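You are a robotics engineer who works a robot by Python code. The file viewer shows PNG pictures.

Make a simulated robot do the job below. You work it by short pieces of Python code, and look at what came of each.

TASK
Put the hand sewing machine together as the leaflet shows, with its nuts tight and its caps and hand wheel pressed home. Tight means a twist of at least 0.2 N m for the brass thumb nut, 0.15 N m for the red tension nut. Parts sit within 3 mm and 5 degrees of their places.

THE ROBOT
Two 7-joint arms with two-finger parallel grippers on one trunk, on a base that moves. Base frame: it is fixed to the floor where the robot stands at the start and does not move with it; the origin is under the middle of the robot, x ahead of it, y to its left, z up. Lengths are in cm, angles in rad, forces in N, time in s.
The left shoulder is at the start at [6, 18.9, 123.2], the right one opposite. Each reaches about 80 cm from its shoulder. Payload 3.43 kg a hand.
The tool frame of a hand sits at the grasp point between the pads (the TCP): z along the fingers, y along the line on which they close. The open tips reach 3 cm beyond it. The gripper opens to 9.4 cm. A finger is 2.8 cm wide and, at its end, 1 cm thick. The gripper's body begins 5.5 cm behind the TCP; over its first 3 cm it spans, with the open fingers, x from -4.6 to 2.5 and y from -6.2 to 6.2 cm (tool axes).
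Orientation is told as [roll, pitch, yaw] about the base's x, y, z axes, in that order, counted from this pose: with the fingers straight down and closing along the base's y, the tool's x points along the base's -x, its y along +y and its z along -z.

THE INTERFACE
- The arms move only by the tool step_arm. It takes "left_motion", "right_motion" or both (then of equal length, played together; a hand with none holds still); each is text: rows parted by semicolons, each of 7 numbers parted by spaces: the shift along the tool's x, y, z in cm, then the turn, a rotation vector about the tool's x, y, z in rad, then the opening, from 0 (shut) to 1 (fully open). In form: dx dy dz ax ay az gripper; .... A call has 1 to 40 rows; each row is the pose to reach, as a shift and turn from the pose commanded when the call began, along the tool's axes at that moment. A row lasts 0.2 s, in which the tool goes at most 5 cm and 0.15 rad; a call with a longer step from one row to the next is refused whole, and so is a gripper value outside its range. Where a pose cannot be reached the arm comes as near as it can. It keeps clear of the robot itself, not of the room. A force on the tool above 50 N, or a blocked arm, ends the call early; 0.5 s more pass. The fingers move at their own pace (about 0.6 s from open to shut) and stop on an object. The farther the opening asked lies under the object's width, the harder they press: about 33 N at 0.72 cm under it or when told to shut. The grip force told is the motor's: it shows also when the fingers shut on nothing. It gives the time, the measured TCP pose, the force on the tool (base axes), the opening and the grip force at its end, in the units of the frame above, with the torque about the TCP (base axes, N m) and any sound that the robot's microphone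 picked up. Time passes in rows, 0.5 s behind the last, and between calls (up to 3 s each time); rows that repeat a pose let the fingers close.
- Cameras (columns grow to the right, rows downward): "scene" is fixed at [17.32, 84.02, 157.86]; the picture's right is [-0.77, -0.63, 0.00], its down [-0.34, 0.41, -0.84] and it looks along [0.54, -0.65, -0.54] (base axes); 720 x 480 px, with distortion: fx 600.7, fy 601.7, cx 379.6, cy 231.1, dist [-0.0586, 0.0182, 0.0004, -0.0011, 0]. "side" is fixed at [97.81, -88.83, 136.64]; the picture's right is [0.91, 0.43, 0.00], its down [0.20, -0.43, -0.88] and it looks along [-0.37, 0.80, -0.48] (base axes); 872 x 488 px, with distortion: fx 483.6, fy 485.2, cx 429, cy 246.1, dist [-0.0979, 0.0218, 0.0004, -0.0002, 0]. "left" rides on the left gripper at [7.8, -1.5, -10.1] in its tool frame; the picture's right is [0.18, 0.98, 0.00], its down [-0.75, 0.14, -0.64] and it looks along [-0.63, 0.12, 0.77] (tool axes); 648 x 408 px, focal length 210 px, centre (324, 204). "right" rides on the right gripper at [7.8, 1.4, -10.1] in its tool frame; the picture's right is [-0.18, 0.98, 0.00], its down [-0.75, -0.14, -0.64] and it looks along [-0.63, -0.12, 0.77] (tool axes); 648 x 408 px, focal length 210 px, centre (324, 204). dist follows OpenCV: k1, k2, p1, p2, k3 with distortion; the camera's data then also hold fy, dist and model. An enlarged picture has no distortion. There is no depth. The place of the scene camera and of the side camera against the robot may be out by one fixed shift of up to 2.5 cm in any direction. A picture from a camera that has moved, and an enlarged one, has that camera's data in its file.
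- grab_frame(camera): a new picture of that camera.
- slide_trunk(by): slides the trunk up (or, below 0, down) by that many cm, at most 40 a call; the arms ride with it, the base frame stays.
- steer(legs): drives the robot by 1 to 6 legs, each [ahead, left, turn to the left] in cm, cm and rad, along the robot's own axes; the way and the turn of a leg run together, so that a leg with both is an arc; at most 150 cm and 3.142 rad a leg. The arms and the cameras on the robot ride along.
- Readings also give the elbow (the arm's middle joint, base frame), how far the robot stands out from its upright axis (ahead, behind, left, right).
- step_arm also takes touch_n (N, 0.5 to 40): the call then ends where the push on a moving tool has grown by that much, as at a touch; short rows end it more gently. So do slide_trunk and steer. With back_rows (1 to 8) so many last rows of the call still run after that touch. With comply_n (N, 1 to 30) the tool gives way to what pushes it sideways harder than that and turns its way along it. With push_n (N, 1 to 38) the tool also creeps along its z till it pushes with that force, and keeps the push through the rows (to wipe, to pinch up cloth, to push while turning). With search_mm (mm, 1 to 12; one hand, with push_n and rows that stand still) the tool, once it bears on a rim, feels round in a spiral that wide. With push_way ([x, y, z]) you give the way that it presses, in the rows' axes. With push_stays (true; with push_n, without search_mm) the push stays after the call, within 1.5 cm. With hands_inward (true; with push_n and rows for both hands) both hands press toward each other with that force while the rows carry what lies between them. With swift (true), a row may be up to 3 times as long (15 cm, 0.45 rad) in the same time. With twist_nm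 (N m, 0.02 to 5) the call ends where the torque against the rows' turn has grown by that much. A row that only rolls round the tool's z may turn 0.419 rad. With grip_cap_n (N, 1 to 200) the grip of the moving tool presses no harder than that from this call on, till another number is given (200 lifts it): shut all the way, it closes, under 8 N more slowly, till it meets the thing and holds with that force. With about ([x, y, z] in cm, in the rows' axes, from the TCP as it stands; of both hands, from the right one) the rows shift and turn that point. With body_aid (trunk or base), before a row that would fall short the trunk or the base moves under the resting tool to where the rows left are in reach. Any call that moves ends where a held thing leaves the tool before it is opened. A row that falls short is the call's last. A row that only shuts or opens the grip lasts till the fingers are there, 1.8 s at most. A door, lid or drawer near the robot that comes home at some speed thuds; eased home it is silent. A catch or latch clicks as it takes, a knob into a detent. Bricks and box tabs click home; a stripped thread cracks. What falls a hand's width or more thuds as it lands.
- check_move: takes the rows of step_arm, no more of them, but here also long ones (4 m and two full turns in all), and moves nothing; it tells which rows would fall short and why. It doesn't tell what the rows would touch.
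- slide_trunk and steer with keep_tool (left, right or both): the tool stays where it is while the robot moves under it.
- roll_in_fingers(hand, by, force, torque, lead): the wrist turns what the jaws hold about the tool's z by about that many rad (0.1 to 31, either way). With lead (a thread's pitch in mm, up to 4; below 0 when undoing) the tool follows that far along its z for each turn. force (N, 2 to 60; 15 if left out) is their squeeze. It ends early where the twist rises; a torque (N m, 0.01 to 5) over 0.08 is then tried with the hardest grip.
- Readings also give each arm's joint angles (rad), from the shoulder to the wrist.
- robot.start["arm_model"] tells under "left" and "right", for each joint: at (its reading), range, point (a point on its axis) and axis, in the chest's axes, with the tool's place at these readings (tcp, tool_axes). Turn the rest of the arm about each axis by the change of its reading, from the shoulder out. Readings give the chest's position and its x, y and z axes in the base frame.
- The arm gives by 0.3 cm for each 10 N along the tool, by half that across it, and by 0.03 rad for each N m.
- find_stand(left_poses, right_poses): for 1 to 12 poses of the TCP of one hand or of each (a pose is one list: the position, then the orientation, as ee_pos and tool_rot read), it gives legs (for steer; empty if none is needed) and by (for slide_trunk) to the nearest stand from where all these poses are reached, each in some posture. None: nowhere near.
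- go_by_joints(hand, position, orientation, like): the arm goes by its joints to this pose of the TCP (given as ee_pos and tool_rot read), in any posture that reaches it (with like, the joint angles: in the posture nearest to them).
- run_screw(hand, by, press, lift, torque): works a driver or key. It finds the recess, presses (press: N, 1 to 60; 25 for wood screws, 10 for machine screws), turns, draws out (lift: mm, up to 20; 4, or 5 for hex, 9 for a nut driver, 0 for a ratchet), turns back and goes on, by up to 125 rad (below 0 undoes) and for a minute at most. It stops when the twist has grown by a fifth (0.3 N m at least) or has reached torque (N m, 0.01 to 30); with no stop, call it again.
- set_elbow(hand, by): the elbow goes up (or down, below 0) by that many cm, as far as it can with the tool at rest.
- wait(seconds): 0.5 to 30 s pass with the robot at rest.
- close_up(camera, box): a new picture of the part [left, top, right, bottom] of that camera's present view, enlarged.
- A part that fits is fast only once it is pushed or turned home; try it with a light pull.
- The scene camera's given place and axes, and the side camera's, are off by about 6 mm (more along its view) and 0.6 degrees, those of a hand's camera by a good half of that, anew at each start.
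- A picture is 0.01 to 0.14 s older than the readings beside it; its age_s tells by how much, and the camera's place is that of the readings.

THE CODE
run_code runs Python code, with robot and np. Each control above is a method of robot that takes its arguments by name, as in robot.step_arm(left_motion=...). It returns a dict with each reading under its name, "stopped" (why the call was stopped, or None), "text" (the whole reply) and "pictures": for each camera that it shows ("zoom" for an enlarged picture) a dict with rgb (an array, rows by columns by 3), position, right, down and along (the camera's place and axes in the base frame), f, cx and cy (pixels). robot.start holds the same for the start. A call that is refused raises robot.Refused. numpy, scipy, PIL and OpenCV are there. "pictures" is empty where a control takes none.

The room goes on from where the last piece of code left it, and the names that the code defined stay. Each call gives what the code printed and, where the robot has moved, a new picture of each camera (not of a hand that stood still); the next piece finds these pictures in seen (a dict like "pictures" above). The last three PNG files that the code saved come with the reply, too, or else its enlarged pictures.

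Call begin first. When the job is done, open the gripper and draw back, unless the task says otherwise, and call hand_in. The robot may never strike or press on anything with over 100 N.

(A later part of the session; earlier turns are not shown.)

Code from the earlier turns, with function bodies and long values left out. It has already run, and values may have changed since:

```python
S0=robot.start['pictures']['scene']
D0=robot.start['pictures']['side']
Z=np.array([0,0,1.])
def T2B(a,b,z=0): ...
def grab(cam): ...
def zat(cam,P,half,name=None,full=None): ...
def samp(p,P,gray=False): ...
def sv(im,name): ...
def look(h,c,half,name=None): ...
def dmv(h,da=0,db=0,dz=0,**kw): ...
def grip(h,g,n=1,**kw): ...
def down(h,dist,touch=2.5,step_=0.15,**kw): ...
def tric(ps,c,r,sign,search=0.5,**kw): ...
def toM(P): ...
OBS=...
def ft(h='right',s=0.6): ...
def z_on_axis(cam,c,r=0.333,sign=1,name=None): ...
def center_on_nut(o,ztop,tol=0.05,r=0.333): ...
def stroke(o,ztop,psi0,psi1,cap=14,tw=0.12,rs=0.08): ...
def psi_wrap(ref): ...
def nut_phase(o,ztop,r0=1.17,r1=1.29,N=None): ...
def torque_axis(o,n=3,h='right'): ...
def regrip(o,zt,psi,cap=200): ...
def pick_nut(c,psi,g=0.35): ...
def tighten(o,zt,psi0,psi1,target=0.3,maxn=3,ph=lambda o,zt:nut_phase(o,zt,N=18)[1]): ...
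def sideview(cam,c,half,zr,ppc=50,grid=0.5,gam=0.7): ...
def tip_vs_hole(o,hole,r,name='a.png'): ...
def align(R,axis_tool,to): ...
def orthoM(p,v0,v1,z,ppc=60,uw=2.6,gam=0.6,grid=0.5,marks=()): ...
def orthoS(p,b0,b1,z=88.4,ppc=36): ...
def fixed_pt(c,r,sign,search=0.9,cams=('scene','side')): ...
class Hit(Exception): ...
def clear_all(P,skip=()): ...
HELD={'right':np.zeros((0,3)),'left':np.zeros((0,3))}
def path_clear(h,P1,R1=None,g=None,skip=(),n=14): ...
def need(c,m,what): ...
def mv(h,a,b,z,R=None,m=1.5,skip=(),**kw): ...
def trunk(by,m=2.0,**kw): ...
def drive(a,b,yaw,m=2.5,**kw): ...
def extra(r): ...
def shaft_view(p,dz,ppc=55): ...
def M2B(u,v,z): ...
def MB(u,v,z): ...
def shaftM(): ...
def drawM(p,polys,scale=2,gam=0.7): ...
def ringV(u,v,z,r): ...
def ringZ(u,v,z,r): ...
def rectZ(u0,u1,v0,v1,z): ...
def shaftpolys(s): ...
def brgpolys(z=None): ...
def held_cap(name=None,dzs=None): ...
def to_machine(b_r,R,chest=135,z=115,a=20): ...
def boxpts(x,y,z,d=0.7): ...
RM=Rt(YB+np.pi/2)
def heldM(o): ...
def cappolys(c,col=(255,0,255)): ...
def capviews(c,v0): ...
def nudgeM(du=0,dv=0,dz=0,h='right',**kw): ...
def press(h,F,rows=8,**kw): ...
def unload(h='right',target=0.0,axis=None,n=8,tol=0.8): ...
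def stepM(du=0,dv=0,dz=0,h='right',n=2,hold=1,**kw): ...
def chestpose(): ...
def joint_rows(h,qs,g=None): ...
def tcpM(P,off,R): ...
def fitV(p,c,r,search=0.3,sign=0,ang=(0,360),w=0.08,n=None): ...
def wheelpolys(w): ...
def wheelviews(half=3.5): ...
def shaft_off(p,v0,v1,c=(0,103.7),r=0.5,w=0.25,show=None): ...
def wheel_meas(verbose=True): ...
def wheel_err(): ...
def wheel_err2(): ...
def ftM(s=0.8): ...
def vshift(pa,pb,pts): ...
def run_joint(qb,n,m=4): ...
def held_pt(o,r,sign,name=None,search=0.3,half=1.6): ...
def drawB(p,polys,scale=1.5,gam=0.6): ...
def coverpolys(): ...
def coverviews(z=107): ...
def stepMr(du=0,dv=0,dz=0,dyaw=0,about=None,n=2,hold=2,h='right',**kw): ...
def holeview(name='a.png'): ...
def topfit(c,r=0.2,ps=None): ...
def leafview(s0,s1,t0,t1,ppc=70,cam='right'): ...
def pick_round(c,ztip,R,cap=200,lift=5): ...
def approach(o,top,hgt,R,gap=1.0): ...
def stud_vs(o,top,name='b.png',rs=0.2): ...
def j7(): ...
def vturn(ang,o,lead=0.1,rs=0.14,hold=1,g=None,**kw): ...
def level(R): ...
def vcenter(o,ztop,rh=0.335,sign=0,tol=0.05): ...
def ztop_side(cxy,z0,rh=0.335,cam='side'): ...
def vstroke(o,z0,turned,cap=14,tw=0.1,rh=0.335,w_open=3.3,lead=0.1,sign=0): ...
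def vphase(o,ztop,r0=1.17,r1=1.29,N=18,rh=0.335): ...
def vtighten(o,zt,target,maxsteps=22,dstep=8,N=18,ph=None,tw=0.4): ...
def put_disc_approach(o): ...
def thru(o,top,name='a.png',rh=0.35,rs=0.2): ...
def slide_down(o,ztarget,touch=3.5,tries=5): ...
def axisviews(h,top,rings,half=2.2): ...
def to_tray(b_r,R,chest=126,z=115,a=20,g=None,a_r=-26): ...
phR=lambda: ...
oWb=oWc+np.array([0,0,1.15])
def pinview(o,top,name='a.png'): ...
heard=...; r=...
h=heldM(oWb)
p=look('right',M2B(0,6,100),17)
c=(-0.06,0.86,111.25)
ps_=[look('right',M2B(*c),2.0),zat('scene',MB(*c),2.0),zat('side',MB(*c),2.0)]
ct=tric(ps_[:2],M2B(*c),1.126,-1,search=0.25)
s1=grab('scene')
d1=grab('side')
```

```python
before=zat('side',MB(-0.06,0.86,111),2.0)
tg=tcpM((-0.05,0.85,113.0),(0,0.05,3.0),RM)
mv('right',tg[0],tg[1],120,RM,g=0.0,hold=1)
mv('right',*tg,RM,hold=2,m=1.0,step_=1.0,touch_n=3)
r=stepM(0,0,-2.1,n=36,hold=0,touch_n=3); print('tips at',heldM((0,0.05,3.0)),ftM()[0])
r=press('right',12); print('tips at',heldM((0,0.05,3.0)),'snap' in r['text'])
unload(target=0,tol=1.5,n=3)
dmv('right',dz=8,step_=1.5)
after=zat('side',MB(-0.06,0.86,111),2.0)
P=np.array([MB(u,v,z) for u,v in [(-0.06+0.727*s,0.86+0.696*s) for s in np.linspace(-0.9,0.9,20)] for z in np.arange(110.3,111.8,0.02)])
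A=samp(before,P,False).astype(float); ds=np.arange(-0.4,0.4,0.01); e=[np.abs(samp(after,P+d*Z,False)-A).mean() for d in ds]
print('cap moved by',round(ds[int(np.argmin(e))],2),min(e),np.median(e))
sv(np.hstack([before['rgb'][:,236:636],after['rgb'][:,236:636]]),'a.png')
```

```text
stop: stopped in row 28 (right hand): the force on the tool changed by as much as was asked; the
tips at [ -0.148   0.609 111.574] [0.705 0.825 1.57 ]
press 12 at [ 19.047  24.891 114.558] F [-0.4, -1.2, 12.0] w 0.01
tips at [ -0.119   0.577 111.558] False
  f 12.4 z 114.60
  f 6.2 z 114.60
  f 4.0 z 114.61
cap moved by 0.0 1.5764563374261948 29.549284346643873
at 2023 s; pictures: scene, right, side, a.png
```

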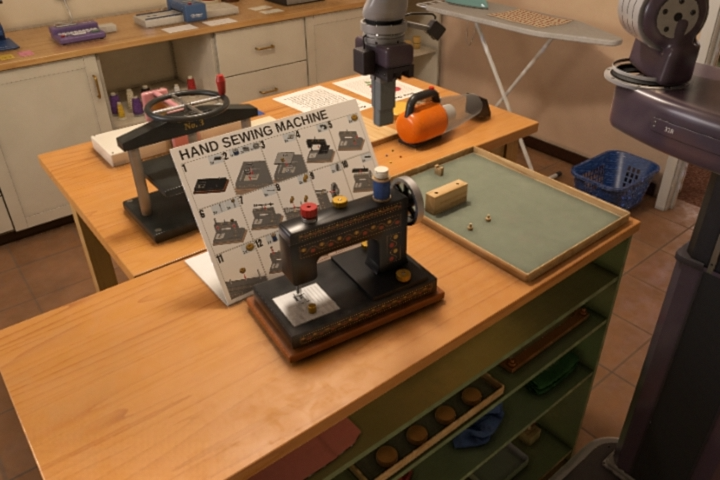

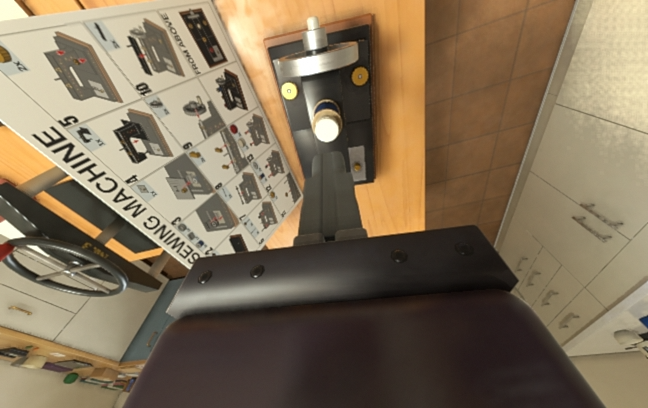

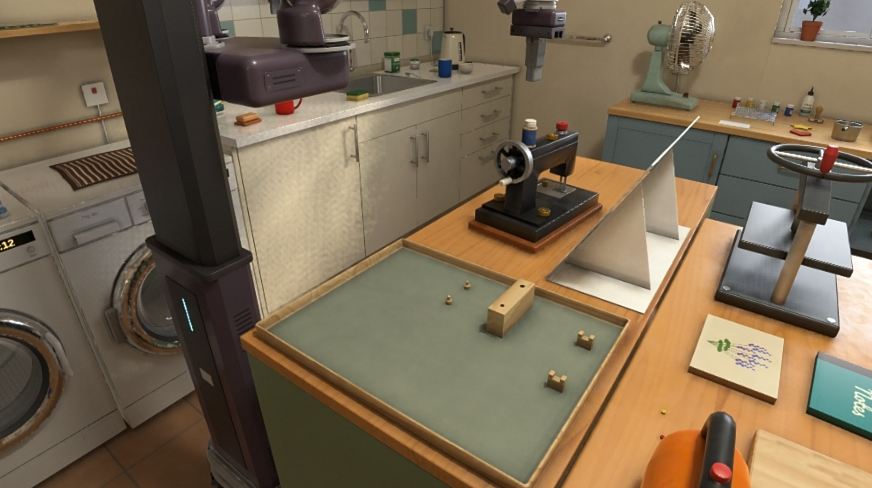

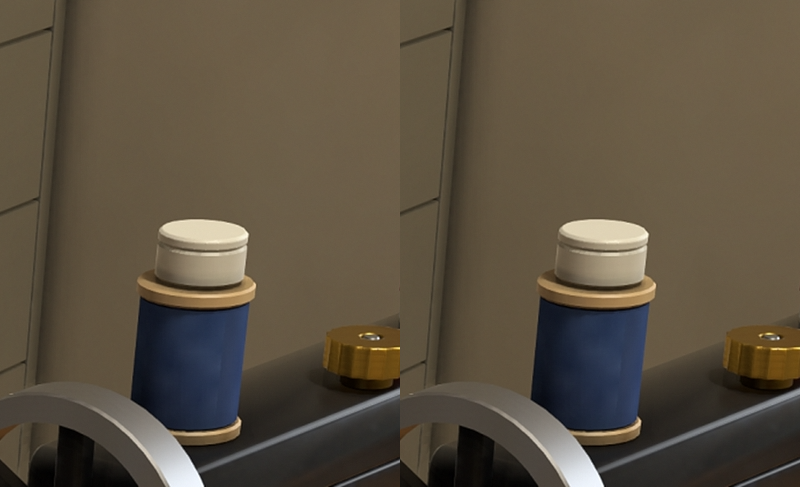

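```python
r = mv('right',10,18,125,RM,g=1.0)
print(r['text'] if isinstance(r,dict) else r)
```

```text
time_s: 2023.9
left_ee_pos: [8.87, 16.02, 134.05]
left_tool_rot: [0.0, 0.0, 1.372]
left_ft_force: [-0.5, 0.1, -0.6]
left_moment: [-0.02, 0.04, 0.02]
left_gripper_width: 9.42
left_grip_force: 0.1
left_joint angles: [0.051, -0.216, 0.346, 2.117, 0.0, 0.894, -0.054]
left_elbow: [5.27, -7.42, 168.72]
right_ee_pos: [64.41, 5.35, 124.93]
right_tool_rot: [-0.004, 0.001, 1.252]
right_ft_force: [0.4, -0.1, 0.4]
right_moment: [-0.01, 0.04, 0.02]
right_gripper_width: 9.39
right_grip_force: 0.0
right_joint angles: [0.595, 0.026, 0.571, 1.906, -0.007, 0.639, -0.464]
right_elbow: [50.41, -7.99, 165.22]
right joints allow a turn about the tool's z of: [3.491, -2.443]
trunk travel left (down, up): [-95.1, 3.9]
robot x, y, heading: [22.58, -19.22, 1.369]
stands out: [37.3, 25.5, 26.3, 42.7]
chest position: [22.57, -18.76, 137.95]
chest axes: [[0.1954, 0.9807, -0.0004], [-0.9807, 0.1954, 0.0003], [0.0004, 0.0003, 1.0]]
stops so far: 1, the hardest at 58 N
at 2024 s; pictures: scene, right, side
```

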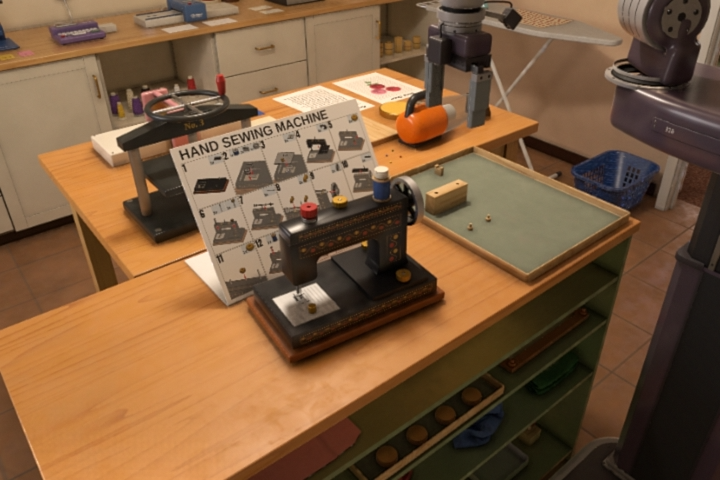

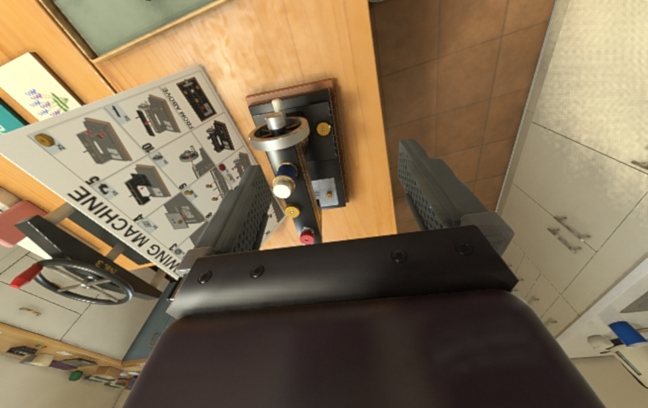

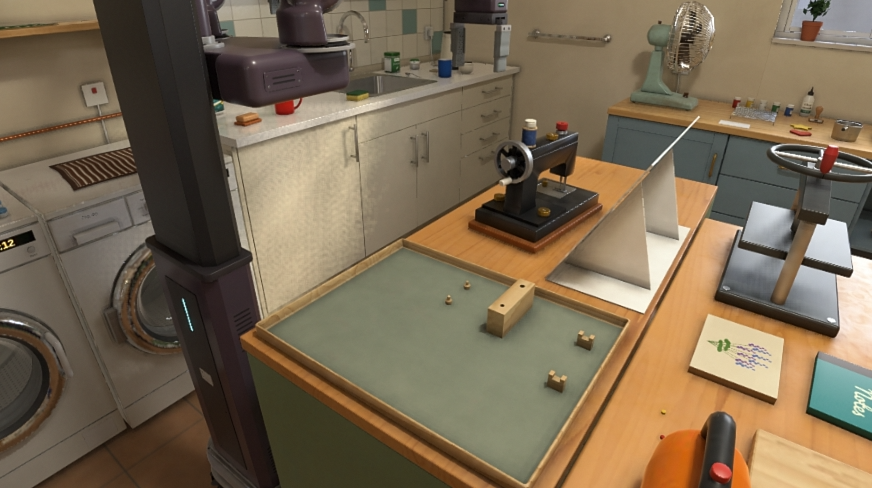

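```python
a = robot.close_up(camera='scene', box=[230,150,470,370])
b = robot.close_up(camera='side', box=[455,105,625,260])
```

```text
at 2024 s; pictures: 3685_zoom.png, 3686_zoom.png
```

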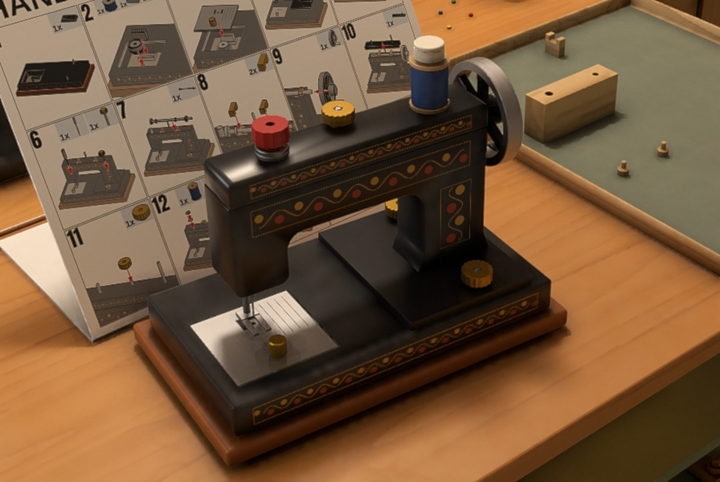

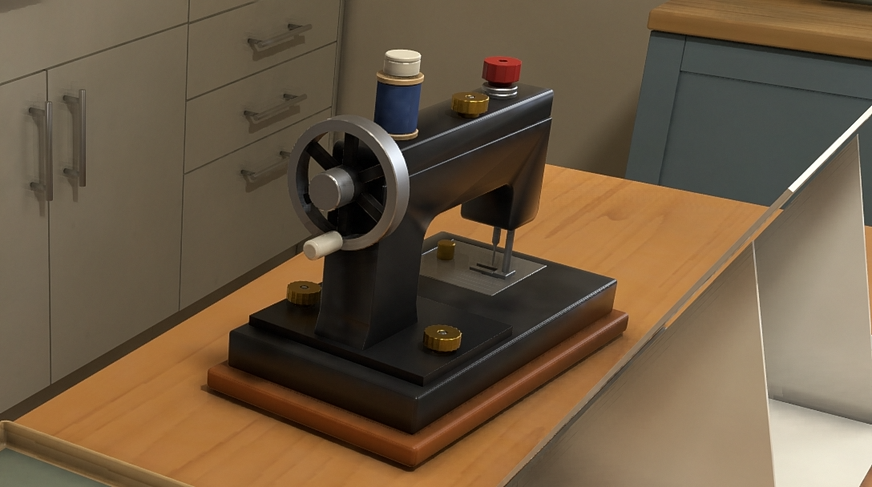

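Request:
hand_in()

```text
Handed in.
```

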